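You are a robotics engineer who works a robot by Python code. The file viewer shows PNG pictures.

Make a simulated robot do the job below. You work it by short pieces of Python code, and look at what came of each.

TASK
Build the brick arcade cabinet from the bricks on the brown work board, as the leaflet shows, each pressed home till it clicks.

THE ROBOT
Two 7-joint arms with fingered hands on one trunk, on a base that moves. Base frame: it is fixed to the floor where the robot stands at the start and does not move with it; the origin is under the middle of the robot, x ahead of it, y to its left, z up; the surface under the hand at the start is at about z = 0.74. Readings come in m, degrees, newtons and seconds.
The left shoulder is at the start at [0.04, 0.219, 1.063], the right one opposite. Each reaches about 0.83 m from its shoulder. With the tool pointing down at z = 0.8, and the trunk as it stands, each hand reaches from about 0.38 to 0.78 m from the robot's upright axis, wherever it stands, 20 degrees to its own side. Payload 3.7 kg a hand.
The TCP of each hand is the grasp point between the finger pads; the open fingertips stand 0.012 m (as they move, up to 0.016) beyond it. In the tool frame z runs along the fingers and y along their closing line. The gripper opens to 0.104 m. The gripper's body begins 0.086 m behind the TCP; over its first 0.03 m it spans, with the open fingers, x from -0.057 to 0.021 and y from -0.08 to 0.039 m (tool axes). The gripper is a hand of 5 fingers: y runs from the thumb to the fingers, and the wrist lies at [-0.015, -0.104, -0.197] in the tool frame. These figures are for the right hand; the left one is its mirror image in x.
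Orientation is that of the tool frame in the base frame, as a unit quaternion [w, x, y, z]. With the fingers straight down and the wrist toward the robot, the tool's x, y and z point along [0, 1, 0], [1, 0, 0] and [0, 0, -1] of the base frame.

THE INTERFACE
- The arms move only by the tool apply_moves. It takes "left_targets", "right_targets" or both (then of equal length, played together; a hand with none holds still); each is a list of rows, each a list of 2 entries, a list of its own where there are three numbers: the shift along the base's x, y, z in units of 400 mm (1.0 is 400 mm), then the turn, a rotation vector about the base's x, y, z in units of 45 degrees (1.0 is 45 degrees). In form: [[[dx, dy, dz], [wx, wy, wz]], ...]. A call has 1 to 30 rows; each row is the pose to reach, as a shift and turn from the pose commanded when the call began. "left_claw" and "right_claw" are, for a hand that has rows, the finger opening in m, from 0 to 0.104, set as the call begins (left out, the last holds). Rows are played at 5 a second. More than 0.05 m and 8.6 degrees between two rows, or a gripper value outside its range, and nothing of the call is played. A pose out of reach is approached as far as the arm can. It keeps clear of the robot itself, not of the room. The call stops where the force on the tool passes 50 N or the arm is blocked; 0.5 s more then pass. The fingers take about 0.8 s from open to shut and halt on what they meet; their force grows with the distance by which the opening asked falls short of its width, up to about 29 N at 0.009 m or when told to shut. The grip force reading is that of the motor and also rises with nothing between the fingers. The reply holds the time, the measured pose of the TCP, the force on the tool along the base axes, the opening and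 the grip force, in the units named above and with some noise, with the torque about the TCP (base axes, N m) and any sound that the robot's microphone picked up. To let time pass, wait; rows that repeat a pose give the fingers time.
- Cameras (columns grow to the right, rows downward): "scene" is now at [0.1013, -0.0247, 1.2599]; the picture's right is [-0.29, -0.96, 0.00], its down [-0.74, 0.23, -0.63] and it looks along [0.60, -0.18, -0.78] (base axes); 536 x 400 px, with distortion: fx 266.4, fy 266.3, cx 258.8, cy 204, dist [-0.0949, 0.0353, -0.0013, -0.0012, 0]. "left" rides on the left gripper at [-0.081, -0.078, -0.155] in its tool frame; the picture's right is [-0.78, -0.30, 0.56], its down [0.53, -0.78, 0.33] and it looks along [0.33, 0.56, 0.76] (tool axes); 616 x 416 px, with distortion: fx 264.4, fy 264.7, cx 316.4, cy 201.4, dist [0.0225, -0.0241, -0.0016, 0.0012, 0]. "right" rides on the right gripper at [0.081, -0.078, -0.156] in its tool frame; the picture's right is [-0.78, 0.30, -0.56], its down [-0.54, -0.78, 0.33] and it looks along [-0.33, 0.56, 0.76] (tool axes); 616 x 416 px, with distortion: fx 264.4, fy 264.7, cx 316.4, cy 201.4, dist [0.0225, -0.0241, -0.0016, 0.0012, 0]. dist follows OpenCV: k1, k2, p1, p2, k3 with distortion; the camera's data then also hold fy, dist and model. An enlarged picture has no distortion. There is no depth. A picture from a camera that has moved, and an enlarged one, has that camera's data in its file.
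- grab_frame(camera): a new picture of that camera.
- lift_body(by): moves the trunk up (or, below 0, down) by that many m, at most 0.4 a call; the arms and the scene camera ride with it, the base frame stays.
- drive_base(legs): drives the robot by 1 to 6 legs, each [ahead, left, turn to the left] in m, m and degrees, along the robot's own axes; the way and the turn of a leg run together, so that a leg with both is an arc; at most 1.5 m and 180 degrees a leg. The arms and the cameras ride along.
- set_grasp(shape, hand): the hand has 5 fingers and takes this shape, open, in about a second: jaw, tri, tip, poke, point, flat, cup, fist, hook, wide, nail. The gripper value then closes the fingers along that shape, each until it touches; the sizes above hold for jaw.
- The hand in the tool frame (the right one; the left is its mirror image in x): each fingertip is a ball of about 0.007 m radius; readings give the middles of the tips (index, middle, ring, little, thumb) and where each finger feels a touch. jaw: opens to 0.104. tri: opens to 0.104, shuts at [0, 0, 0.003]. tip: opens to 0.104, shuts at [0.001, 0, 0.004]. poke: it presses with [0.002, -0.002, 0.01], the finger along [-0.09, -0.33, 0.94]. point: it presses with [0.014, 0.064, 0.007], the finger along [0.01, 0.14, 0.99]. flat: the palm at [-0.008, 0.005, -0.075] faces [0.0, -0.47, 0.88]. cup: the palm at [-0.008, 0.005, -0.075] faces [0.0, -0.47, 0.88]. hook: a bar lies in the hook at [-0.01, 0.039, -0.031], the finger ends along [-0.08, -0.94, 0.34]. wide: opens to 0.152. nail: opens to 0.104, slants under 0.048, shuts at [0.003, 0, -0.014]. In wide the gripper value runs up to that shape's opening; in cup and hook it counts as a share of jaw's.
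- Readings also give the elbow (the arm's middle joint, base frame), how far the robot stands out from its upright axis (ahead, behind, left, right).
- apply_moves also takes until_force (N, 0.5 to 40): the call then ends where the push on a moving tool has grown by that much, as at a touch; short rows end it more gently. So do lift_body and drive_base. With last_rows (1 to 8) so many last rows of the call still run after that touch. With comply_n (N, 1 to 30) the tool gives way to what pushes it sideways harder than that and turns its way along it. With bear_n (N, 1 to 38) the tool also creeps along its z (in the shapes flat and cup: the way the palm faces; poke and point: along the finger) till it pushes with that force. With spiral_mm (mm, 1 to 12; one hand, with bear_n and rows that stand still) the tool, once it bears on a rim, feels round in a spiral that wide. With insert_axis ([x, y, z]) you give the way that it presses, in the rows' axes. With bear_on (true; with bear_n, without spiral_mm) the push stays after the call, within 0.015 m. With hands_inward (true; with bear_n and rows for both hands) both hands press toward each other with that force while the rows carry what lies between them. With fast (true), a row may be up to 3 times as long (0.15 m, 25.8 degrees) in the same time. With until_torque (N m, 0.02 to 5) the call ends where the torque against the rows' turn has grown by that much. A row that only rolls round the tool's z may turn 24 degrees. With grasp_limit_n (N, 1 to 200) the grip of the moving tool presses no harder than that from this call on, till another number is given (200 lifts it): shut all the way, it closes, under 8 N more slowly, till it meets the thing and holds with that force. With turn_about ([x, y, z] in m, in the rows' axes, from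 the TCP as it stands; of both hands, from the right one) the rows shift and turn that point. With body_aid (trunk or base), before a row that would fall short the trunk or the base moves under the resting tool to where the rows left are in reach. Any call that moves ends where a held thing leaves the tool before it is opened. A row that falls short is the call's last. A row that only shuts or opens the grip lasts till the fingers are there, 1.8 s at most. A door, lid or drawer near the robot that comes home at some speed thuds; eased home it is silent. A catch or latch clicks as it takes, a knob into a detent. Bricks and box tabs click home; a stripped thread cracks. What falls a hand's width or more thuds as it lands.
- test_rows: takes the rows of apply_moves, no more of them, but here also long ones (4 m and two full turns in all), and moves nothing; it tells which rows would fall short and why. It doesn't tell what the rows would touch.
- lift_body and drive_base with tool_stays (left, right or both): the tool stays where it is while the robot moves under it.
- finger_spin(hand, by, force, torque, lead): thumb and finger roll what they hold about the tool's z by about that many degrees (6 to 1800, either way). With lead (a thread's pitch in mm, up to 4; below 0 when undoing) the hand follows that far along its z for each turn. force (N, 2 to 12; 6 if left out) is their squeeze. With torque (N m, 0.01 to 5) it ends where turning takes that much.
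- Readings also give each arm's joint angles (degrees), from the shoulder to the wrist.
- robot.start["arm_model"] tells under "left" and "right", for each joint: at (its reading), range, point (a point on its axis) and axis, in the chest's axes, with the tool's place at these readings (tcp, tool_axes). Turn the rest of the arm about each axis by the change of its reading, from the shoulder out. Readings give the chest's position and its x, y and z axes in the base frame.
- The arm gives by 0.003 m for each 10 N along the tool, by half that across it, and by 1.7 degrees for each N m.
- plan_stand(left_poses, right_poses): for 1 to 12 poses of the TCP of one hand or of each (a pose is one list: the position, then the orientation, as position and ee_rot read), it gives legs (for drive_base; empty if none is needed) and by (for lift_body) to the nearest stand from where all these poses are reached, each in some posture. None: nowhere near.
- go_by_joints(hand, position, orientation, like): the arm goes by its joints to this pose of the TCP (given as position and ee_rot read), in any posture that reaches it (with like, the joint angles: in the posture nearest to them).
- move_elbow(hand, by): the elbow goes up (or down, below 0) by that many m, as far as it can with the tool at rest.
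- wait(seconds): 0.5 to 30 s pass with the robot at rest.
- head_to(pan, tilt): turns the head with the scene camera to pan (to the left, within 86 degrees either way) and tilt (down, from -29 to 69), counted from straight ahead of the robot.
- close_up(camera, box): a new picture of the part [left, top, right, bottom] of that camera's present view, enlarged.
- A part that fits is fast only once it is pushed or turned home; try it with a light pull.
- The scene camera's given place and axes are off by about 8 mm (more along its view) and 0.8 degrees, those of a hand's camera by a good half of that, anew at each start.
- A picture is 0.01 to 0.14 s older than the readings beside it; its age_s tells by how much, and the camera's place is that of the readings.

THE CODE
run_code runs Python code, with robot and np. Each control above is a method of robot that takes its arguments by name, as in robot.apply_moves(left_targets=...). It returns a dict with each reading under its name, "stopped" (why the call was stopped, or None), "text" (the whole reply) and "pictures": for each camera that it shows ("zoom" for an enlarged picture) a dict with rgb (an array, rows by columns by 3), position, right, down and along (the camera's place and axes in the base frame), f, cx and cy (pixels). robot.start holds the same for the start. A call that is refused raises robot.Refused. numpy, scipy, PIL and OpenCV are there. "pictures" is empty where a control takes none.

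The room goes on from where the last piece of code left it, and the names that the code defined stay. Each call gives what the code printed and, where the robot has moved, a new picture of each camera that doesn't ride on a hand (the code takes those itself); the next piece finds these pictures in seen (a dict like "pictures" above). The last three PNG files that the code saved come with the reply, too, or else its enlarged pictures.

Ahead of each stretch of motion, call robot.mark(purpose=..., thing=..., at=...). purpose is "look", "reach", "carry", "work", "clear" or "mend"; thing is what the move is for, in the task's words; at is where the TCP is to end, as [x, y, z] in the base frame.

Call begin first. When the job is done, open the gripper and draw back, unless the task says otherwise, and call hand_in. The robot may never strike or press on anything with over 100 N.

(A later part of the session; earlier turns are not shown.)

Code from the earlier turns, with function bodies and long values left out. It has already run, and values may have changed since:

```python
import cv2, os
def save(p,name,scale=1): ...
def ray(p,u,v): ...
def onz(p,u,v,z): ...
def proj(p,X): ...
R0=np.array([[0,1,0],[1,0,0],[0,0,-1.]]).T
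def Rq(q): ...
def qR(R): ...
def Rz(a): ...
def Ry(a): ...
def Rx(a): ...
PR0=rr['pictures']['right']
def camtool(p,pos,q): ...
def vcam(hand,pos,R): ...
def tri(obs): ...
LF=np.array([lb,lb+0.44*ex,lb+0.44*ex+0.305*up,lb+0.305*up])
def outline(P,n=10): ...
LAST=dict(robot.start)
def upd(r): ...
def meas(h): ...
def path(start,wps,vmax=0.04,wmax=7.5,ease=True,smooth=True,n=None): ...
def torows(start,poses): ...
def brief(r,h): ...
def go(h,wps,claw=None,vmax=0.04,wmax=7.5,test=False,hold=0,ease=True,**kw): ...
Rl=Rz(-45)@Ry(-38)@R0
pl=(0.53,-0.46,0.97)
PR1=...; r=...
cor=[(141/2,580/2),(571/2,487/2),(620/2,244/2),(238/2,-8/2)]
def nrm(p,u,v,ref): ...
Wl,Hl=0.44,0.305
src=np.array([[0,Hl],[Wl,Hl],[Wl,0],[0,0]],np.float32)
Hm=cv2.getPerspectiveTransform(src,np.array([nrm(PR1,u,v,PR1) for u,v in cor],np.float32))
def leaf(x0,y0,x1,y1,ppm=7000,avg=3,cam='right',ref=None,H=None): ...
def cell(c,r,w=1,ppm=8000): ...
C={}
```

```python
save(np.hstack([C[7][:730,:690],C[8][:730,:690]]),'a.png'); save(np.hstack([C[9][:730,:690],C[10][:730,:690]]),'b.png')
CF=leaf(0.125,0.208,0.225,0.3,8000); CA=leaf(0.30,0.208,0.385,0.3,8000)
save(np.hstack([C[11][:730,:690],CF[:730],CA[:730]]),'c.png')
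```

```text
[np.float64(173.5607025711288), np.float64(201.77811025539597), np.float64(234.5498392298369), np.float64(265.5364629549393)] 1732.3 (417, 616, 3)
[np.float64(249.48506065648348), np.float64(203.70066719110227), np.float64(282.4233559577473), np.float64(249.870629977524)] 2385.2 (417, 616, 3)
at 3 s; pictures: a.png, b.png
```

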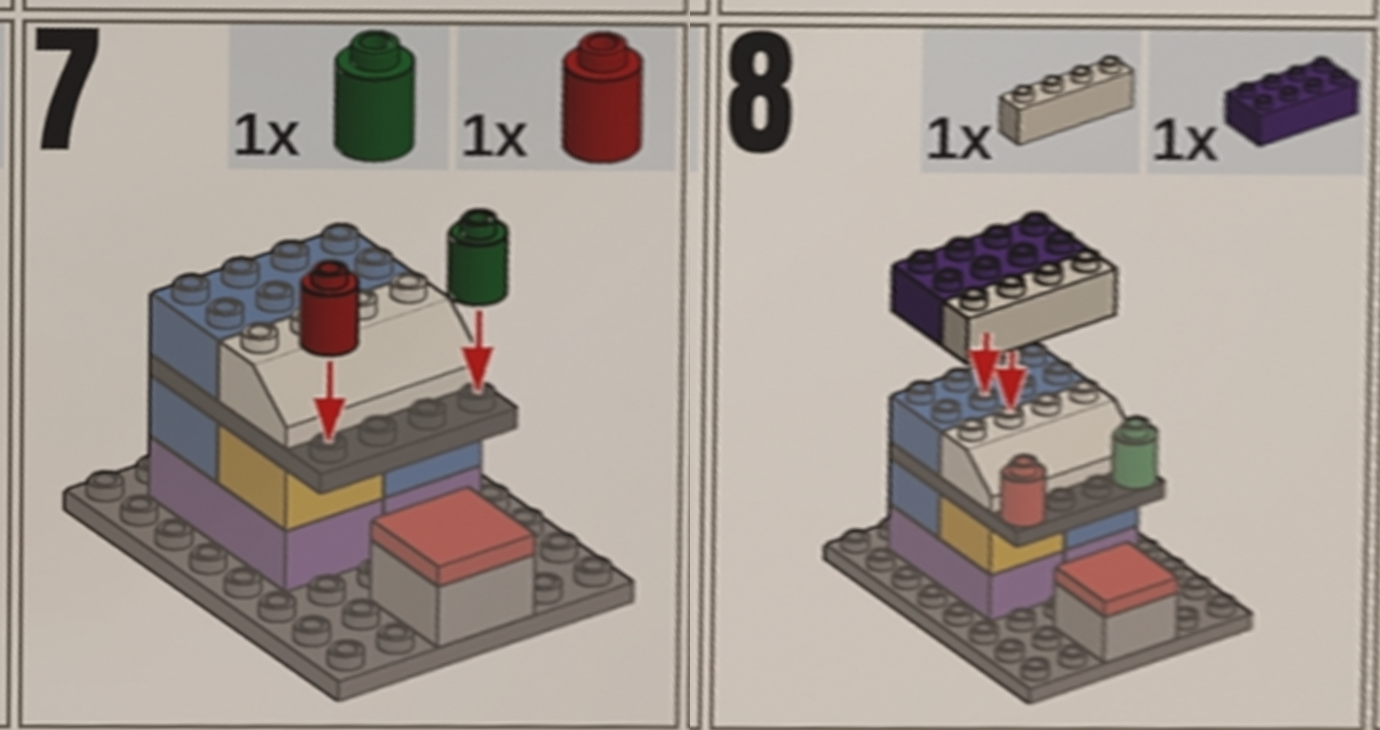

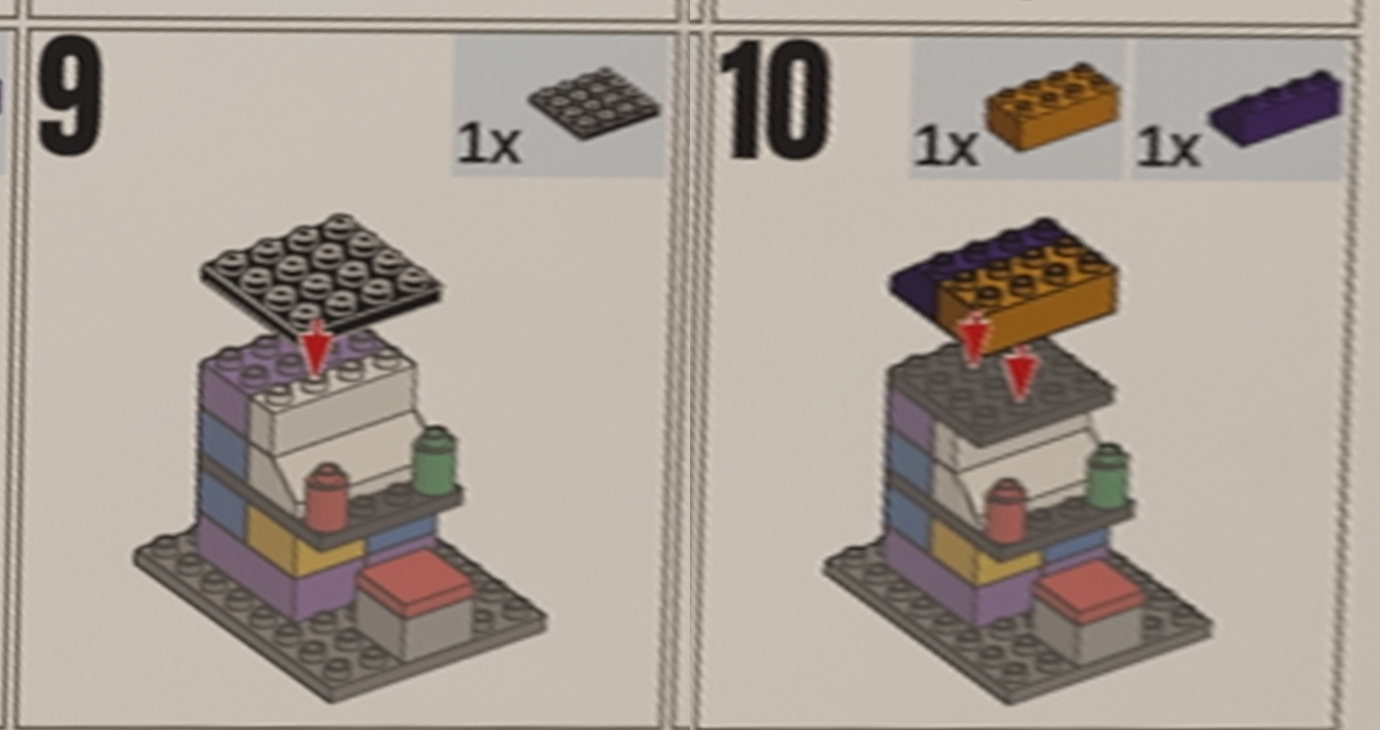

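```python
print(C[11].shape,CF.shape,CA.shape)
save(np.hstack([C[11][:730,:690],CF[:730]]),'d.png'); save(CA,'e.png',1.3)
save(leaf(0.375,0.118,0.43,0.17,18000,6),'f.png')
```

```text
(736, 692, 3) (736, 800, 3) (736, 681, 3)
[np.float64(281.36578460288257), np.float64(165.05175614268285), np.float64(299.43386274408897), np.float64(191.28887169356602)] 3427.4 (417, 616, 3)
at 3 s; pictures: d.png, e.png, f.png
```

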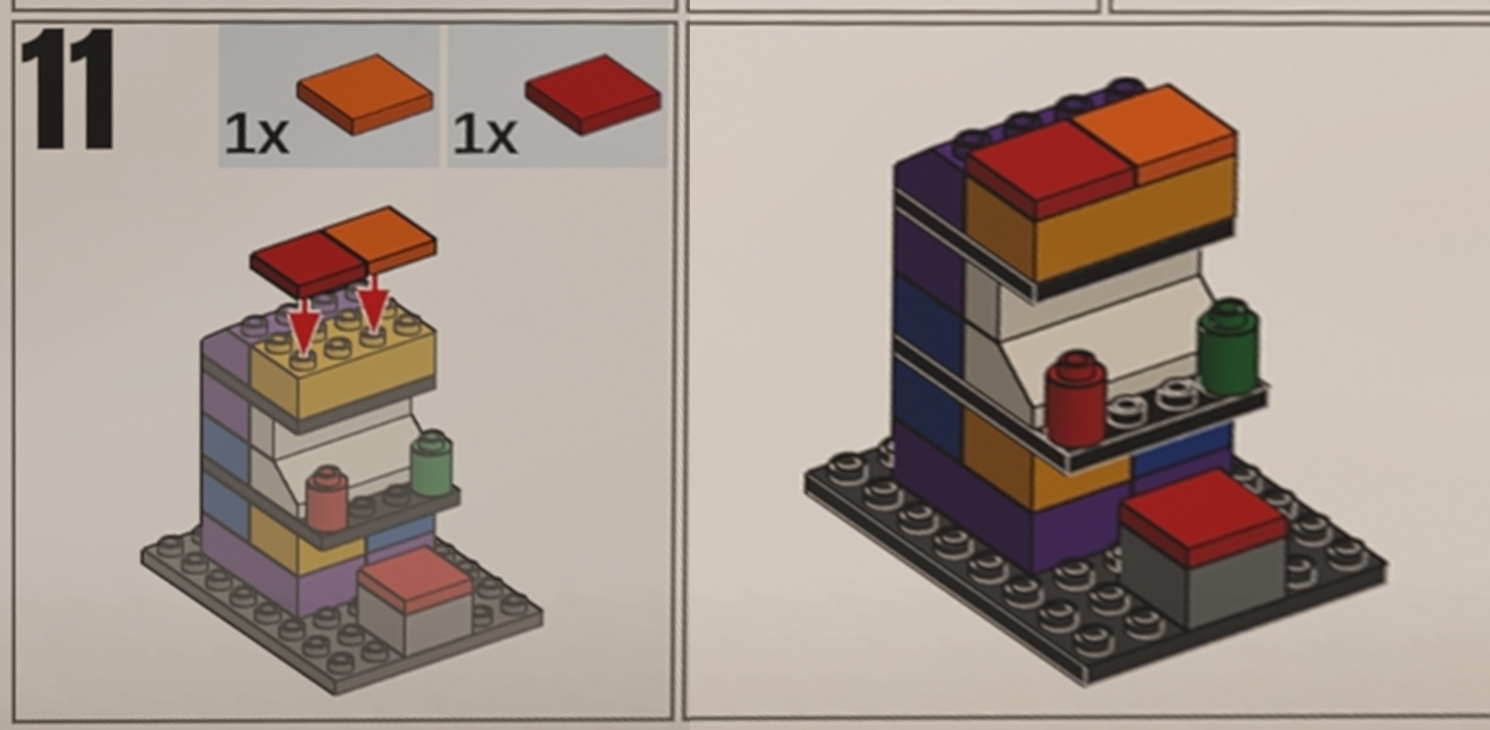

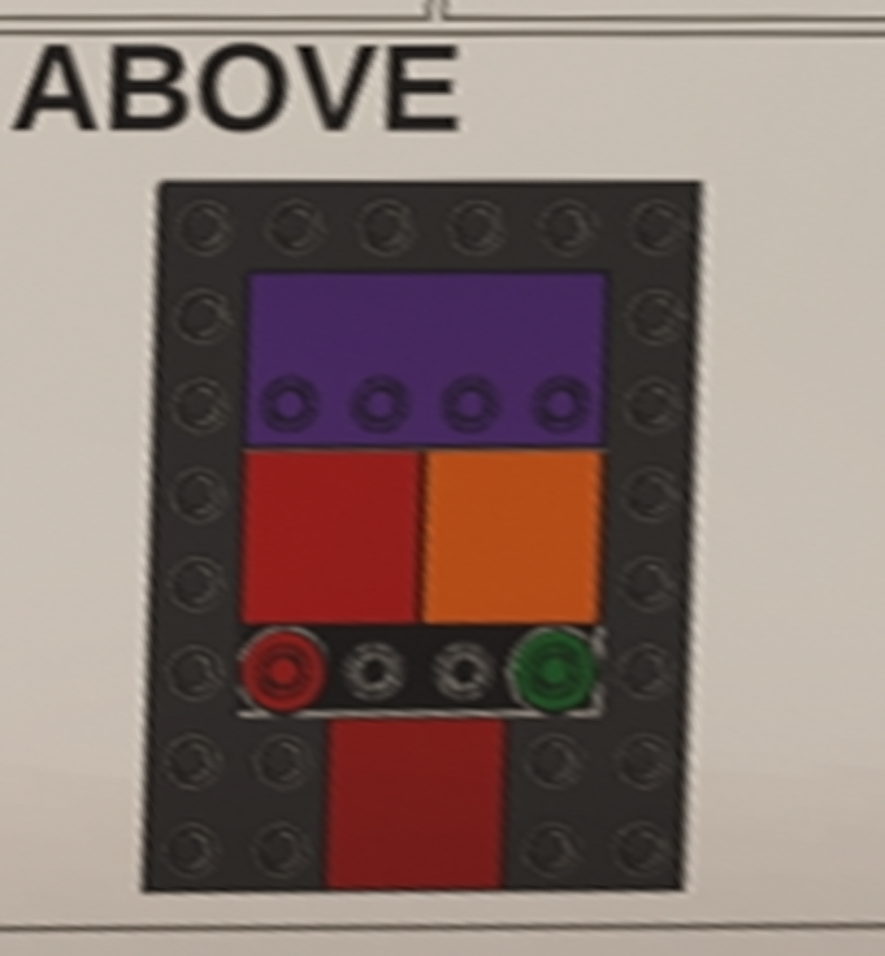

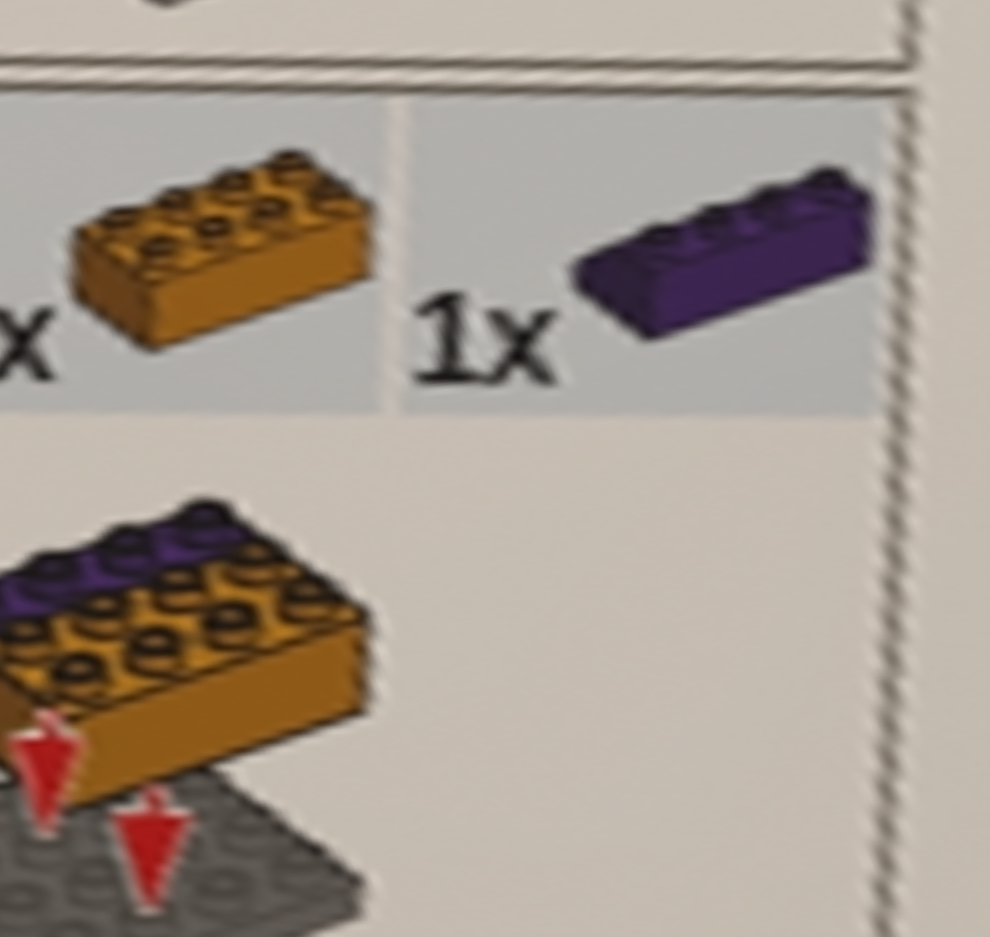

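```python
def zoom(cam,box,avg=2):
    acc=0
    for i in range(avg):
        z=robot.close_up(camera=cam,box=[float(b) for b in box])['pictures']['zoom']; acc=acc+z['rgb'].astype(np.float32)
    z=dict(z); z['rgb']=np.clip(acc/avg+0.5,0,255).astype(np.uint8); return z
SZ=[]
for cx,cy in [(145,160),(205,150),(262,135),(305,170),(262,185),(185,228),(145,192)]:
    SZ.append(zoom('scene',[cx-44,cy-33,cx+44,cy+33]))
print([(z['f'],z['rgb'].shape) for z in SZ]); print(SZ[0]['position'],SZ[0]['along'])
def topview(pics,x0,x1,y0,y1,z,ppm):
    ys,xs=np.meshgrid(np.arange(y1,y0,-1/ppm),np.arange(x1,x0,-1/ppm))
    X=np.stack([xs,ys,np.full_like(xs,z)],-1).reshape(-1,3)
    out=np.zeros(xs.shape+(3,),np.uint8); best=np.full(xs.shape,-1e9)
    for p in pics:
        uv=proj(p,X).reshape(xs.shape+(2,)).astype(np.float32); H,W=p['rgb'].shape[:2]
        m=np.minimum(np.minimum(uv[...,0],W-1-uv[...,0]),np.minimum(uv[...,1],H-1-uv[...,1]))
        sc=np.where(m>0,m+p['f'],-1e9)
        im=cv2.remap(p['rgb'],uv[...,0],uv[...,1],cv2.INTER_CUBIC); k=sc>best; out[k]=im[k]; best[k]=sc[k]
    return out
S1=robot.grab_frame(camera='scene')['pictures']['scene']
T=topview(SZ+[S1],0.38,0.90,-0.42,0.26,0.77,2000)
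save(T,'a.png')
```

```text
[(1533.1, (396, 536, 3)), (1558.0, (396, 536, 3)), (1562.1, (396, 536, 3)), (1570.4, (396, 536, 3)), (1587.3, (396, 536, 3)), (1562.1, (396, 536, 3)), (1544.9, (396, 536, 3))]
[ 0.1015 -0.0252  1.2599] [ 0.6031 -0.1835 -0.7763]
at 3 s; pictures: a.png
```

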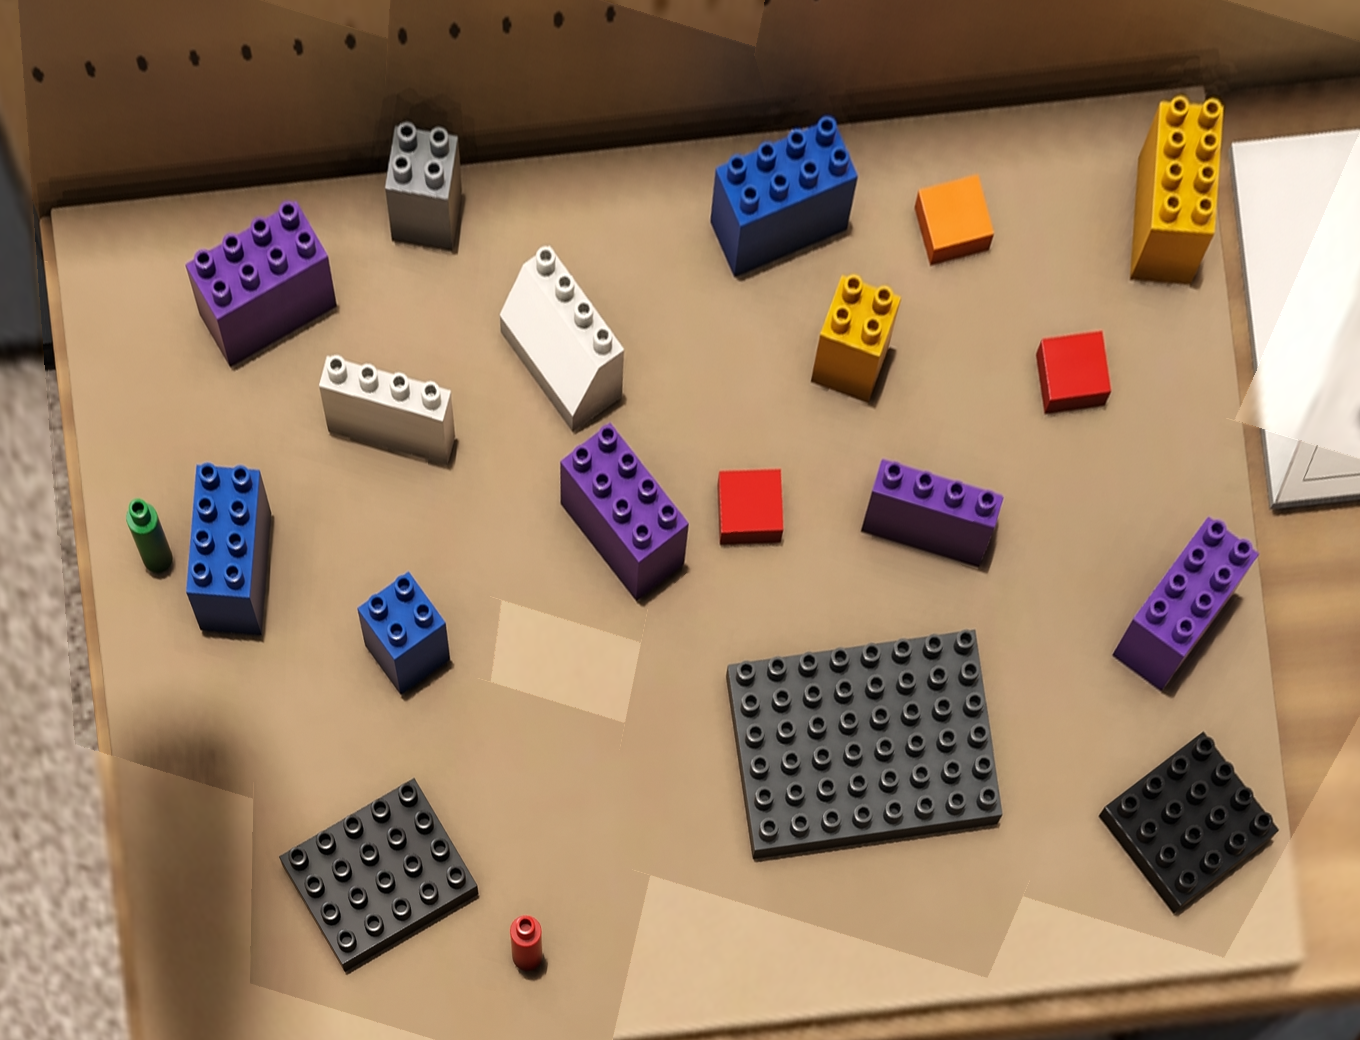

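```python
for i in range(3):
    p=robot.grab_frame(camera='right')['pictures']['right']; print(p['position'],p['along'],p['right'])
print(camtool(p,*[np.array(LAST['right_position']),LAST['right_ee_rot']]))
p=robot.grab_frame(camera='left')['pictures']['left']; PL1=p; print(camtool(p,*[np.array(LAST['left_position']),LAST['left_ee_rot']]))
LZ=[]
for cx,cy in [(400,215),(410,140),(500,130),(545,55),(530,305),(565,120),(470,220)]:
    LZ.append(zoom('left',[cx-50,cy-35,min(cx+50,616),cy+35]))
RZ1=[zoom('right',[0,305,100,416])]
print([z['f'] for z in LZ])
save(np.vstack([np.hstack([LZ[0]['rgb'],LZ[1]['rgb']]),np.hstack([LZ[2]['rgb'],LZ[3]['rgb']]),np.hstack([LZ[4]['rgb'],RZ1[0]['rgb']])]),'a.png')
save(zoom('right',[260,130,420,360]),'b.png',2)
```

```text
[ 0.4741 -0.2919  1.047 ] [ 0.4054 -0.8775 -0.2564] [-0.6251 -0.4707  0.6227]
[ 0.4741 -0.2919  1.047 ] [ 0.4054 -0.8775 -0.2564] [-0.6251 -0.4707  0.6227]
[ 0.4741 -0.2919  1.047 ] [ 0.4054 -0.8775 -0.2564] [-0.6251 -0.4707  0.6227]
(array([ 0.07935985, -0.07650779, -0.15426303]), array([[-0.7758828 , -0.53451566, -0.33514066],
       [ 0.29512971, -0.77701919,  0.55604773],
       [-0.55764516,  0.33262048,  0.76064974]]))
(array([-0.08118034, -0.07781966, -0.15530506]), array([[-0.77578863,  0.53503207,  0.33472313],
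       [-0.29621137, -0.77703207,  0.55547687],
       [ 0.55722279,  0.33175648,  0.76118928]]))
[1577.8, 1580.0, 1582.3, 1475.4, 1528.0, 1531.8, 1582.3]
at 3 s; pictures: a.png, b.png
```

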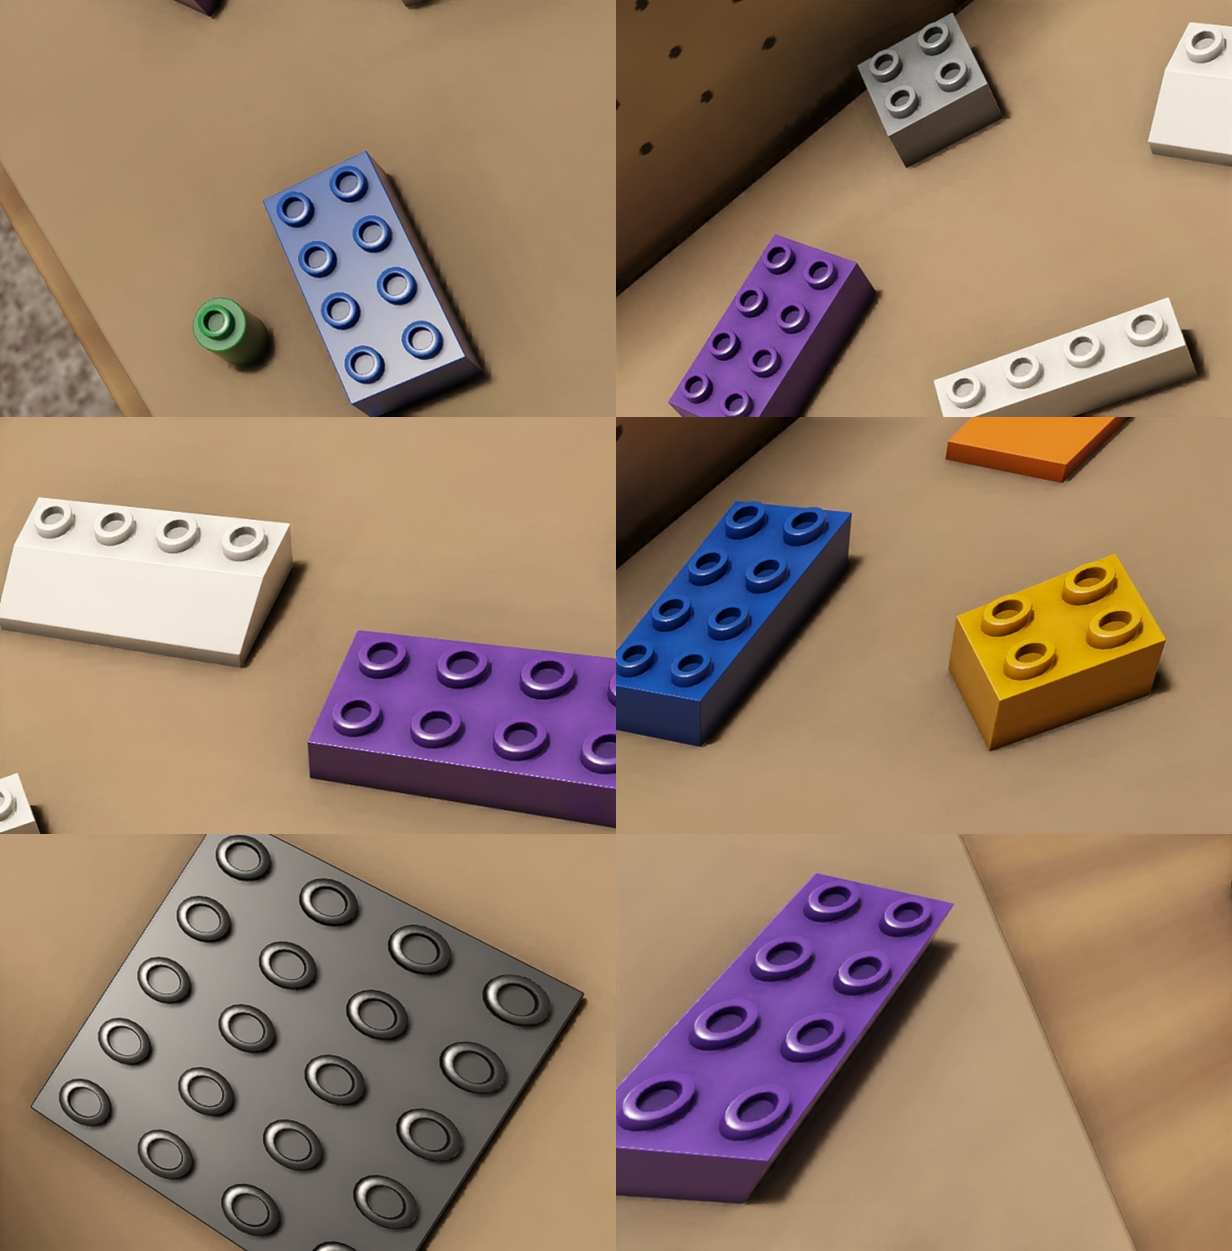

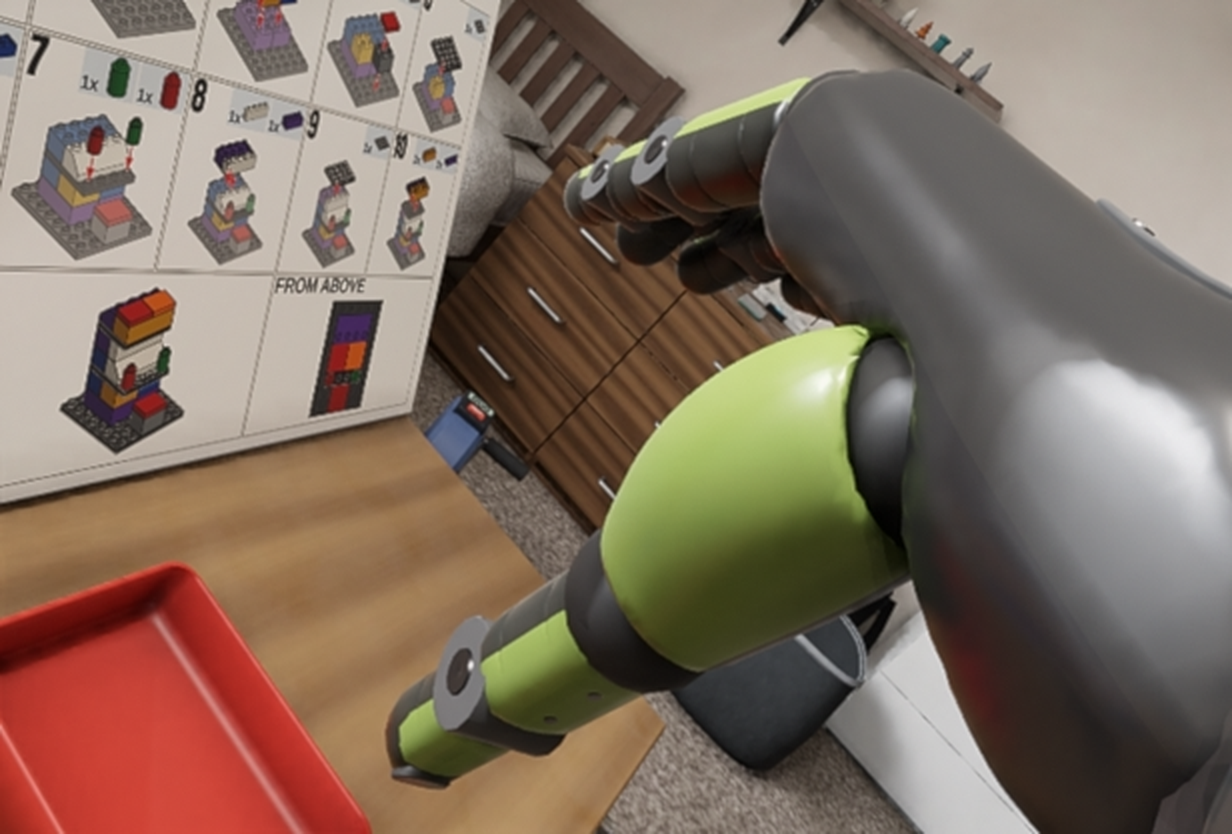

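```python
src_fit = r'''
import numpy as np, cv2
from scipy.spatial.transform import Rotation as Rot
from scipy.ndimage import map_coordinates, gaussian_filter
G=dict(p=0.016,h=0.0192,hp=0.0064,rs=0.0048,ri=0.0030,hs=0.0036,lip=0.0034,cl=0.0001,rr=0.0078)
# kinds: brick, plate, tile, slope (studs on +y row, slope down to -y), round
def height(k): return G['hp'] if k[0] in('plate','tile') else G['h']
def studs(k):
    kind,nx,ny=k; p=G['p']
    if kind=='tile': return np.zeros((0,2))
    js=[ny-1] if kind=='slope' else range(ny)
    return np.array([[(i-(nx-1)/2)*p,(j-(ny-1)/2)*p] for i in range(nx) for j in js])
def body(k):
    kind,nx,ny=k; a=nx*G['p']/2-G['cl']; b=ny*G['p']/2-G['cl']; h=height(k)
    if kind=='round':
        an=np.arange(16)*np.pi/8; N=[[np.cos(t),np.sin(t),0] for t in an]+[[0,0,1],[0,0,-1]]
        return [],np.array(N),np.array([G['rr']]*16+[h,0])
    prof=[(-b,0),(b,0),(b,h),(0,h),(-b,G['lip'])] if kind=='slope' else [(-b,0),(b,0),(b,h),(-b,h)]
    E=[];N=[[1,0,0],[-1,0,0]];D=[a,a]
    for i,(y,z) in enumerate(prof):
        y2,z2=prof[(i+1)%len(prof)]
        E+=[((-a,y,z),(a,y,z)),((-a,y,z),(-a,y2,z2)),((a,y,z),(a,y2,z2))]
        n=np.array([0,z2-z,-(y2-y)]);n/=np.linalg.norm(n);N.append(n);D.append(n@[0,y,z])
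    return E,np.array(N,float),np.array(D)
def samples(k,camloc,ds=0.0015,nc=12,use_studs=True):
    P=[];T=[];W=[]   # W: 0 upper edge, 1 bottom edge, 2 stud outer, 3 stud inner, 4 round
    E,_,_=body(k); h=height(k)
    for a,b in E:
        a=np.array(a,float);b=np.array(b,float);L=np.linalg.norm(b-a);n=max(2,int((L-0.002)/ds))
        for s in np.linspace(0.001/L,1-0.001/L,n): P.append(a+s*(b-a));T.append((b-a)/L);W.append(1 if a[2]==0 and b[2]==0 else 0)
    def circ(c,r,z,n,w):
        for t in (np.arange(n)+0.3)*2*np.pi/n:
            P.append([c[0]+r*np.cos(t),c[1]+r*np.sin(t),z]);T.append([-np.sin(t),np.cos(t),0]);W.append(w)
    if k[0]=='round':
        circ((0,0),G['rr'],h,36,4);circ((0,0),G['rr'],0,36,1)
        d=np.linalg.norm(camloc[:2]);t0=np.arctan2(camloc[1],camloc[0])
        if d>G['rr']*1.5:
            for sg in(1,-1):
                t=t0+sg*np.arccos(G['rr']/d)
                for z in np.linspace(0.001,h-0.001,14):P.append([G['rr']*np.cos(t),G['rr']*np.sin(t),z]);T.append([0,0,1]);W.append(4)
    if use_studs:
        for c in studs(k): circ(c,G['rs'],h+G['hs'],nc,2);circ(c,G['ri'],h+G['hs'],nc,3)
    return np.array(P,float),np.array(T,float),np.array(W)
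def hit_convex(O,Dv,N,D,shrink=0.00025):
    num=(D-shrink)[None]-O@N.T; den=Dv@N.T
    with np.errstate(divide='ignore',invalid='ignore'): t=num/den
    tin=np.where(den<0,t,-np.inf).max(1);tout=np.where(den>0,t,np.inf).min(1)
    par=((den==0)&(num<0)).any(1)
    return (np.maximum(tin,0)<np.minimum(tout,1))&~par
def occluded(X,cam,parts,caps=()):
    occ=np.zeros(len(X),bool)
    for k,t,R in parts:
        O=(X-t)@R;c=(cam-t)@R;Dv=c-O
        rad=0.5*np.hypot(k[1],k[2])*G['p']+0.025
        s=np.clip(-(O*Dv).sum(1)/(Dv*Dv).sum(1),0,1);near=np.linalg.norm(O+s[:,None]*Dv,axis=1)<rad
        if not near.any(): continue
        O=O[near];Dv=Dv[near]
        _,N,D=body(k);o=hit_convex(O,Dv,N,D)
        S=studs(k);h=height(k)
        if len(S):
            for z in np.linspace(h+0.0003,h+G['hs']-0.0002,5):
                s=(z-O[:,2])/Dv[:,2];Q=O[:,:2]+s[:,None]*Dv[:,:2]
                o|=(s>0)&(np.linalg.norm(Q[:,None]-S[None],axis=2).min(1)<G['rs']+0.0004)
        occ[near]|=o
    for a,b,r in caps:
        Dv=cam-X
        for c in np.linspace(a,b,max(2,int(np.linalg.norm(np.array(b)-a)/0.004))):
            s=np.clip(((c-X)*Dv).sum(1)/(Dv*Dv).sum(1),0,1);occ|=np.linalg.norm(X+s[:,None]*Dv-c,axis=1)<r
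    return occ
def search(img,uv,nr,rng,sig=0.8,thr=3.0):
    s=np.arange(-rng-1,rng+1.01,0.5);tg=np.stack([-nr[:,1],nr[:,0]],1);prof=0
    for o in(-1.2,0,1.2):
        Q=uv[:,None]+s[None,:,None]*nr[:,None]+o*tg[:,None]
        prof=prof+np.stack([map_coordinates(img[...,c],[Q[...,1],Q[...,0]],order=1,mode='nearest') for c in range(3)],-1)/3
    g=np.linalg.norm(prof[:,2:]-prof[:,:-2],axis=2);s=s[1:-1]
    pk=np.zeros_like(g,bool);pk[:,1:-1]=(g[:,1:-1]>=g[:,:-2])&(g[:,1:-1]>g[:,2:])
    sc=np.where(pk&(g>thr),np.minimum(g,25)**0.7*np.exp(-0.5*(s/(0.6*rng))**2),0);i=sc.argmax(1);a=np.arange(len(i));ok=sc[a,i]>0
    i=np.clip(i,1,g.shape[1]-2);den=g[a,i-1]-2*g[a,i]+g[a,i+1]
    off=s[i]+0.5*np.clip(0.5*(g[a,i-1]-g[a,i+1])/np.where(den==0,-1,den),-1,1)
    return off,ok,g[a,i]
'''
exec(src_fit)
CAL={c:np.zeros(6) for c in('scene','left','right')}   # mount correction, in the camera's own (base picture) axes
def tag(p,cam,base):
    p=dict(p);p['cam']=cam;p['B']=np.stack([base['right'],base['down'],base['along']],1);return p
def corr(p,c=None):
    c=CAL[p['cam']] if c is None else c
    B=p['B'];dR=Rot.from_rotvec(B@c[3:]).as_matrix();q=dict(p)
    q['position']=np.array(p['position'])+B@c[:3]
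    for k in('right','down','along'): q[k]=dR@np.array(p[k])
    return q
SZ=[tag(z,'scene',S1) for z in SZ]; LZ=[tag(z,'left',PL1) for z in LZ]; RZ1=[tag(z,'right',PR1) for z in RZ1]
PR0t=tag(PR0,'right',PR0); PR1t=tag(PR1,'right',PR1); PL1t=tag(PL1,'left',PL1); S1t=tag(S1,'scene',S1)
def tv(u,v): return np.array([0.90-v/2000,0.26-u/2000,0.77])
# first and last stud (or corners) in the top view, as (-x,-y) ... (+x,+y) of the part
K={'base':('plate',8,6),'pA':('brick',4,2),'pB':('brick',4,2),'pC':('brick',4,2),'bA':('brick',4,2),'bB':('brick',4,2),'y4':('brick',4,2),
 'b2':('brick',2,2),'y2':('brick',2,2),'g2':('brick',2,2),'w1':('brick',4,1),'ws':('slope',4,2),'ps':('slope',4,2),'p45':('plate',5,4),'p44':('plate',4,4),
 'rT1':('tile',2,2),'rT2':('tile',2,2),'oT':('tile',2,2),'rR':('round',1,1),'gR':('round',1,1)}
clk={'base':[(768,828),(965,638)],'pA':[(1158,607),(1243,548)][::1],'pB':[(582,457),(667,516)],'pC':[(221,291),(289,212)],'bA':[(234,573),(208,473)],'bB':[(749,198),(827,127)],'y4':[(1206,207),(1178,106)],
 'b2':[(397,632),(404,585)],'y2':[(841,318),(884,297)],'g2':[(402,166),(438,137)],'w1':[(337,367),(431,392)],'ws':[(545,258),(603,338)],'ps':[(987,499),(893,471)],'p45':[(346,938),(408,792)],'p44':[(1187,880),(1203,744)],
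 'rT1':[(722,531),(780,469)],'rT2':[(1046,399),(1102,332)],'oT':[(930,249),(978,176)],'rR':[(526,926)]*2,'gR':[(139,508)]*2}
clk['pA']=[(1184,627),(1216,529)]
def initpose(n,z0):
    k=K[n];z=z0+height(k)+(0 if k[0]=='tile' else G['hs']);c=corr(S1t)
    Q=[onz(c,*proj(S1t,tv(*q))[0],z) for q in clk[n]]
    L=np.array([[-.016,-.016],[.016,.016]]) if k[0]=='tile' else studs(k)[[0,-1]]
    d=Q[1]-Q[0];dl=L[1]-L[0];yaw=np.degrees(np.arctan2(d[1],d[0])-np.arctan2(dl[1],dl[0])) if k[0]!='round' else 0
    m=(Q[0]+Q[1])/2-Rz(yaw)@np.r_[L.mean(0),0]
    return np.array([m[0],m[1],(yaw+180)%360-180]),np.linalg.norm(d)/max(np.linalg.norm(dl),1e-9)
for n in K: print(n,initpose(n,0.76))
```

```text
base (array([  0.53349236,  -0.17322555, -81.57498447]), np.float64(0.9942503627135155))
pA (array([  0.59768206,  -0.33175484, -36.51888179]), np.float64(0.9921054591279731))
pB (array([ 6.42219697e-01, -5.15181344e-02, -1.43195875e+02]), np.float64(0.9957239642717105))
pC (array([  0.75662687,   0.12839862, -59.15618131]), np.float64(1.0030879824621124))
bA (array([ 0.62443872,  0.14495427, -3.85999732]), np.float64(0.994266241678894))
bB (array([  0.79997565,  -0.13113017, -66.12525793]), np.float64(1.0150598102676691))
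y4 (array([ 0.80290989, -0.32785489, -2.93694434]), np.float64(1.0085856758281364))
b2 (array([  0.58281424,   0.05755303, -53.47171616]), np.float64(1.0224892088153668))
y2 (array([   0.72937927,   -0.16740764, -108.96981053]), np.float64(1.0298086554076824))
g2 (array([ 8.05319465e-01,  4.80579819e-02, -9.61466392e+01]), np.float64(0.9947658673077265))
w1 (array([ 6.94310224e-01,  6.55870016e-02, -1.04889458e+02]), np.float64(0.9866742740168735))
ws (array([ 7.29300192e-01, -2.04512832e-02, -1.44054230e+02]), np.float64(1.002301867433282))
ps (array([ 0.65062502, -0.20743002, 73.41691382]), np.float64(0.9949883454528754))
p45 (array([  0.46748893,   0.07152301, -59.87981803]), np.float64(0.9913031620242067))
p44 (array([  0.49400057,  -0.33748168, -51.70929764]), np.float64(1.0085948226246857))
rT1 (array([  0.65401084,  -0.11613714, -88.09180139]), np.float64(0.9448873548420764))
rT2 (array([  0.7217578 ,  -0.27882515, -84.89072252]), np.float64(0.9718446373882944))
oT (array([  0.79880951,  -0.21838186, -78.32742687]), np.float64(0.9723319975587476))
rR (array([ 0.42822801, -0.00355629,  0.        ]), np.float64(0.0))
gR (array([0.63174002, 0.18488077, 0.        ]), np.float64(0.0))
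at 3 s; pictures: none, as the robot has not moved
```

```python
from scipy.optimize import least_squares
names=list(K); Z0=0.76
POSE={n:initpose(n,Z0)[0] for n in names}
def pT(n,pose=None,z0=None):
    q=POSE[n] if pose is None else pose
    return np.array([q[0],q[1],Z0 if z0 is None else z0]),Rz(q[2])
pts=[]
def top(n): return np.array([0,0,height(K[n])+(0.002 if K[n][0]!='tile' else 0)])
for n,uv in dict(rT1=(357,195),rT2=(486,241),oT=(471,178),rR=(69,284),y2=(425,177),b2=(149,110),g2=(302,18),pB=(301,154),pA=(489,332),base=(345,304)).items(): pts.append((PR0t,n,top(n),np.array(uv)/1.5,2))
for n,uv in dict(gR=(578,351),bA=(614,338),b2=(720,328),p45=(797,464),pC=(575,241),g2=(615,174),w1=(650,246),pB=(799,214),rT1=(862,172),y2=(855,80),oT=(853,23),bB=(768,66)).items(): pts.append((PL1t,n,top(n),np.array(uv)/1.5,2))
pts.append((RZ1[0],'pA',np.array([0.024,0.008,0.0228]),np.array([833-616,899-834]),3)); pts.append((RZ1[0],'pA',np.array([-0.024,-0.008,0.0228]),np.array([757-616,1108-834]),3))
for n in names:
    k=K[n];L=np.array([[-.016,-.016],[.016,.016]]) if k[0]=='tile' else studs(k)[[0,-1]]
    for l,q in zip(L,clk[n]): pts.append((S1t,n,np.r_[l,height(k)+(0 if k[0]=='tile' else G['hs'])],proj(S1t,tv(*q))[0],0.4))
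cams=['scene','left','right']
SIG={'scene':np.array([.006,.006,.01,.012,.012,.012]),'left':np.array([.0035,.0035,.005,.007,.007,.007]),'right':np.array([.0035,.0035,.005,.007,.007,.007])}
def unpack(x): return {c:x[6*i:6*i+6] for i,c in enumerate(cams)},x[18],{n:x[19+3*i:22+3*i] for i,n in enumerate(names)}
def res(x):
    c,z0,P=unpack(x);out=[c[k]/SIG[k] for k in cams]+[np.array([P['rR'][2],P['gR'][2]])]
    for p,n,l,uv,s in pts:
        t,R=pT(n,P[n],z0);out.append((proj(corr(p,c[p['cam']]),t+R@l)[0]-uv)/s)
    return np.concatenate(out)
x0=np.r_[np.zeros(18),Z0,np.concatenate([POSE[n] for n in names])]
s=least_squares(res,x0,loss='soft_l1',x_scale=np.r_[np.ones(19)*.003,np.tile([.003,.003,2],len(names))])
CAL,Z0,POSE=unpack(s.x); print(CAL,Z0,np.round(s.fun[20:68],1))
def overlay(p,parts,sc=2,caps=(),col=(0,255,0),use_studs=True,raw=False):
    q=p if raw else corr(p);im=cv2.resize(p['rgb'],None,fx=sc,fy=sc,interpolation=cv2.INTER_CUBIC)
    for k,t,R in parts:
        P,T,W=samples(k,(q['position']-t)@R,use_studs=use_studs);X=t+P@R.T
        X=X[((X-q['position'])@q['along'])>0.02]
        if not len(X): continue
        uv=proj(q,X);ins=(uv[:,0]>0)&(uv[:,1]>0)&(uv[:,0]<p['rgb'].shape[1])&(uv[:,1]<p['rgb'].shape[0])
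        if not ins.any(): continue
        X=X[ins];uv=uv[ins][~occluded(X,q['position'],parts,caps)]
        for u in uv: cv2.circle(im,tuple(((u+0.5)*sc*16-8).astype(int)),16,col,-1,cv2.LINE_AA,4)
    return im
def allparts(): return [(K[n],)+pT(n) for n in names]
save(np.vstack([np.hstack([overlay(z,allparts(),1) for z in (LZ[0],LZ[1])]),np.hstack([overlay(z,allparts(),1) for z in (LZ[3],RZ1[0])])]),'a.png')
save(overlay(PR0t,allparts(),2,use_studs=False),'b.png')
```

```text
{'scene': array([ 0.00425253, -0.00186889,  0.01694691,  0.008496  ,  0.01160204,
        0.01091905]), 'left': array([-0.00125598, -0.00124915,  0.00171703,  0.00250596, -0.00205063,
       -0.00161049]), 'right': array([-0.00103105,  0.00219735, -0.01019461, -0.00428522, -0.00437497,
       -0.00590723])} 0.7509206591954984 [-0.2  0.1 -0.4 -0.2 -0.6 -0.2 -0.2 -0.1  0.   0.1 -0.3 -0.1 -0.1  0.4
 -0.1  0.2  1.5  0.1  1.   0.4  0.  -0.1 -0.   0.1  0.4  0.3 -0.4 -0.8
 -0.3 -0.  -0.3  0.  -0.4  0.5  0.   0.1  0.1 -0.4  0.7 -0.4 -0.3 -0.2
  0.1  1.   0.  -0.1 -0.   0.1]
at 3 s; pictures: a.png, b.png
```

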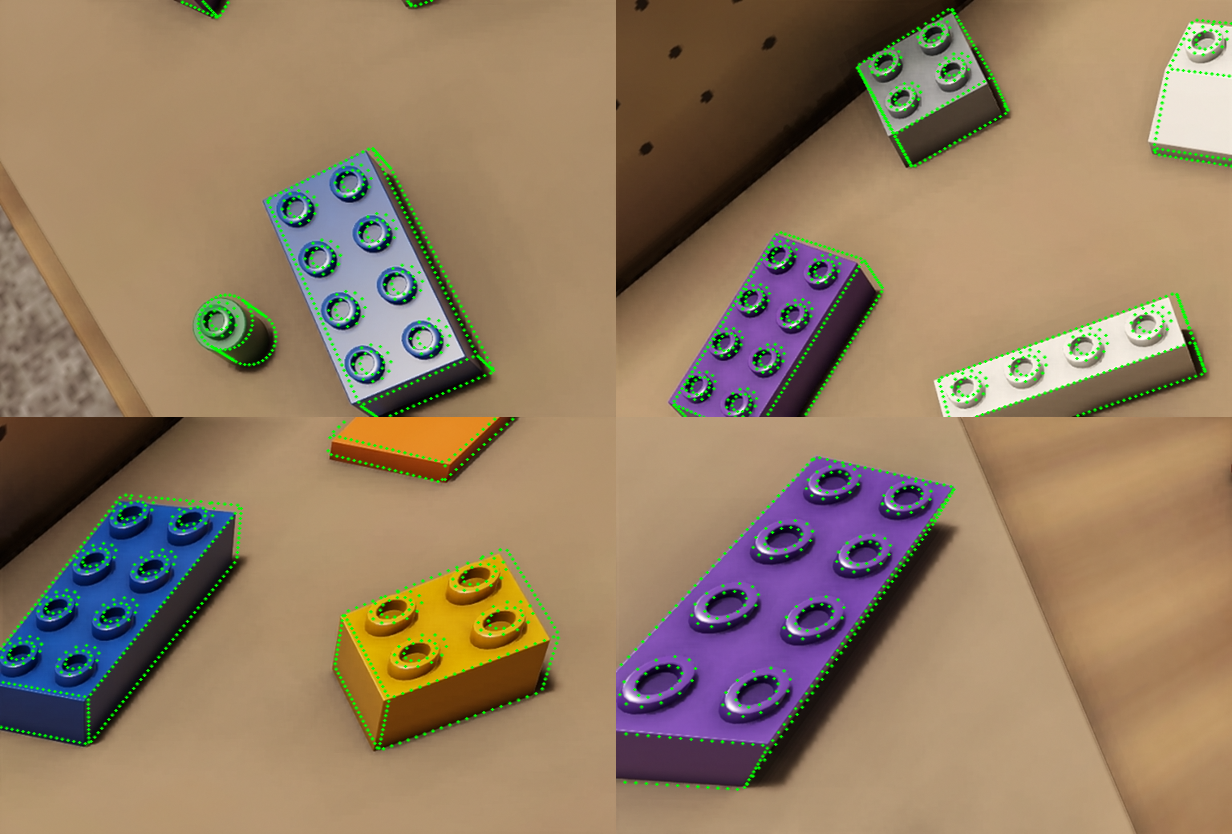

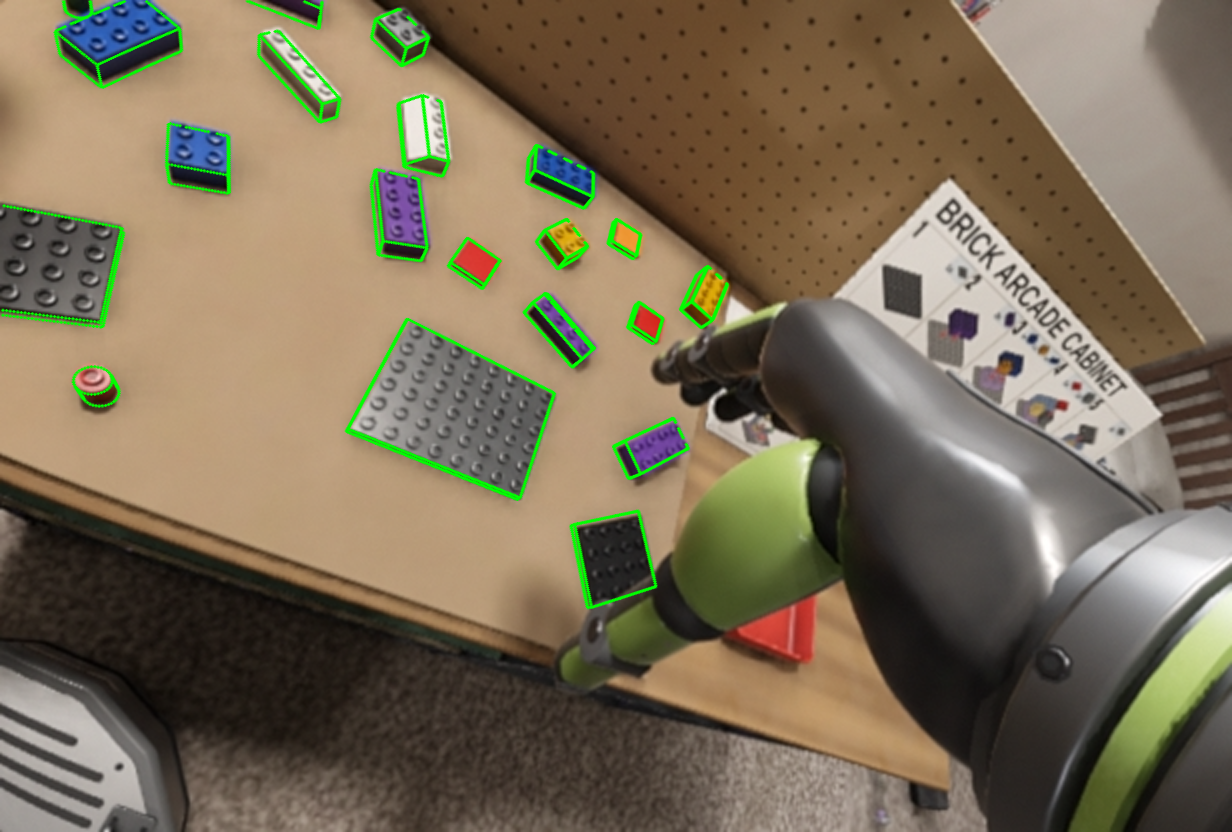

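```python
src2=r'''
def prep(p):
    if 'sm' not in p: p['sm']=np.stack([gaussian_filter(p['rgb'][...,c].astype(np.float32),0.7) for c in range(3)],-1)
    return p['sm']
WT={0:1.0,1:0.35,2:0.5,3:0.5,4:1.0}
def edgefit(pics,model,x0,prior,rngs=(10,6,4,3,2.5),geo=False,mu=None,verbose=True,ds=0.0015,wt=None,only=None):
    """model(x,i) -> camera, parts, caps (parts: list of (k,t,R)); prior: sigma of x about mu"""
    x=np.array(x0,float);mu=x.copy() if mu is None else np.array(mu,float);prior=np.array(prior,float);wt=wt or WT
    for rng in rngs:
        Js=[];rs=[];ws=[];info=[]
        for i,p in enumerate(pics):
            q,parts,caps=model(x,i);H,Wd=p['rgb'].shape[:2];sel=[];UV=[];NR=[];TY=[];PI=[]
            for j,(k,t,R) in enumerate(parts):
                if only is not None and j not in only: continue
                dist=np.linalg.norm(t-q['position'])
                if (t-q['position'])@q['along']<0.3*dist: continue
                ppm=p['f']/dist;us=ppm>1800;cl=(q['position']-t)@R;d_=max(ds,2.5/ppm)
                P,T,W=samples(k,cl,d_,use_studs=us);X=t+P@R.T;uv=proj(q,X)
                m=(uv[:,0]>4)&(uv[:,1]>4)&(uv[:,0]<Wd-5)&(uv[:,1]<H-5)
                if not m.any(): continue
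                idx=np.where(m)[0];idx=idx[~occluded(X[idx],q['position'],parts,caps)]
                if not len(idx): continue
                tg=proj(q,X[idx]+1e-4*T[idx]@R.T)-uv[idx];tg/=np.linalg.norm(tg,axis=1)[:,None]+1e-12
                sel.append((j,idx,cl,d_,us,P[idx]));UV.append(uv[idx]);NR.append(np.stack([tg[:,1],-tg[:,0]],1));TY.append(W[idx]);PI.append(np.full(len(idx),j))
            if not sel: continue
            UV=np.concatenate(UV);NR=np.concatenate(NR);TY=np.concatenate(TY);PI=np.concatenate(PI)
            rg=rng if p['f']>600 else max(2.0,rng/3)
            off,ok,g=search(prep(p),UV,NR,rg)
            def f(x):
                q,parts,_=model(x,i);Xs=[]
                for j,idx,cl,d_,us,P in sel:
                    k,t,R=parts[j]
                    if geo: P=samples(k,cl,d_,use_studs=us)[0][idx]
                    Xs.append(t+P@R.T)
                return (proj(q,np.concatenate(Xs))*NR).sum(1)
            f0=f(x);J=np.zeros((len(f0),len(x)))
            for a in range(len(x)):
                e=np.zeros(len(x));e[a]=prior[a]*1e-4;J[:,a]=(f(x+e)-f0)/1e-4
            model(x,i)
            w=np.array([wt[t] for t in TY])*ok*np.clip(g/10,0.3,1)
            Js.append(J);rs.append(off);ws.append(w);info.append((i,PI,TY,ok,UV,NR))
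        J=np.concatenate(Js);r=np.concatenate(rs);w=np.concatenate(ws);d=np.zeros(len(x));c=max(0.5,rng/4)
        for it in range(8):
            e=r-J@d;ww=w/(1+(e/c)**2)/8.0     # errors are correlated along an edge
            A=(J*ww[:,None]).T@J+np.eye(len(x));d=np.linalg.solve(A,(J*ww[:,None]).T@r-(x-mu)/prior)
        x=x+d*prior;e=r-J@d
    model(x,0);sd=np.sqrt(np.diag(np.linalg.inv(A)))*prior;o=0;rep=[]
    for (i,PI,TY,ok,UV,NR) in info:
        ee=e[o:o+len(PI)];o+=len(PI);rep.append(dict(i=i,e=ee,PI=PI,TY=TY,ok=ok,UV=UV,NR=NR))
    if verbose: print('fit:',[(r_['i'],len(r_['e']),round(float(np.median(np.abs(r_['e'][r_['ok']]))),2),round(float(np.mean(r_['ok']&(np.abs(r_['e'])<1))),2)) for r_ in rep])
    return x,sd,rep
'''
exec(src2)
gk=['p','h','hp','hs','rs','ri','cl','lip','rr']
PICS=SZ+LZ+RZ1+[PR0t,PL1t]
def model_all(x,i):
    c,z0,P=unpack(x)
    for a,k in enumerate(gk): G[k]=x[19+3*len(names)+a]
    p=PICS[i]; return corr(p,c[p['cam']]),[(K[n],)+pT(n,P[n],z0) for n in names],()
xa=np.r_[s.x,[G[k] for k in gk]]
pri=np.r_[np.concatenate([SIG[c] for c in cams]),0.02,np.tile([.01,.01,5],len(names)),[0.0003,.001,.001,.001,.0005,.0005,.0002,.001,.0004]]
mu=xa.copy();mu[:18]=0
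import time;t0=time.time()
xa,sd,rep=edgefit(PICS,model_all,xa,pri,rngs=(10,7),mu=mu,geo=False)
print(time.time()-t0)
CAL,Z0,POSE=unpack(xa);print(CAL,Z0,G)
```

```text
fit: [(0, 1391, 0.62, 0.66), (1, 1668, 0.44, 0.75), (2, 1281, 0.31, 0.91), (3, 2106, 0.62, 0.69), (4, 1931, 0.41, 0.79), (5, 925, 0.48, 0.71), (6, 1211, 0.63, 0.68), (7, 526, 1.57, 0.33), (8, 887, 0.54, 0.68), (9, 662, 0.83, 0.56), (10, 673, 0.66, 0.72), (11, 631, 0.94, 0.53), (12, 353, 1.17, 0.4), (13, 340, 1.47, 0.43), (14, 376, 0.5, 0.73), (15, 1115, 0.32, 0.87), (16, 787, 0.48, 0.82)]
13.08757472038269
{'scene': array([6.16484631e-03, 6.68571134e-05, 1.49640843e-02, 8.37581355e-03,
       9.85654402e-03, 9.63957720e-03]), 'left': array([-0.00153521,  0.00052901,  0.00177379,  0.0037536 , -0.00214331,
       -0.0060519 ]), 'right': array([-0.00263285,  0.00290263, -0.00736609, -0.0019761 , -0.00444688,
       -0.01223672])} 0.7469966210800962 {'p': np.float64(0.016), 'h': np.float64(0.0192), 'hp': np.float64(0.0064), 'rs': np.float64(0.0048), 'ri': np.float64(0.003), 'hs': np.float64(0.0036), 'lip': np.float64(0.0034), 'cl': np.float64(0.0001), 'rr': np.float64(0.0078)}
at 3 s; pictures: none, as the robot has not moved
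```

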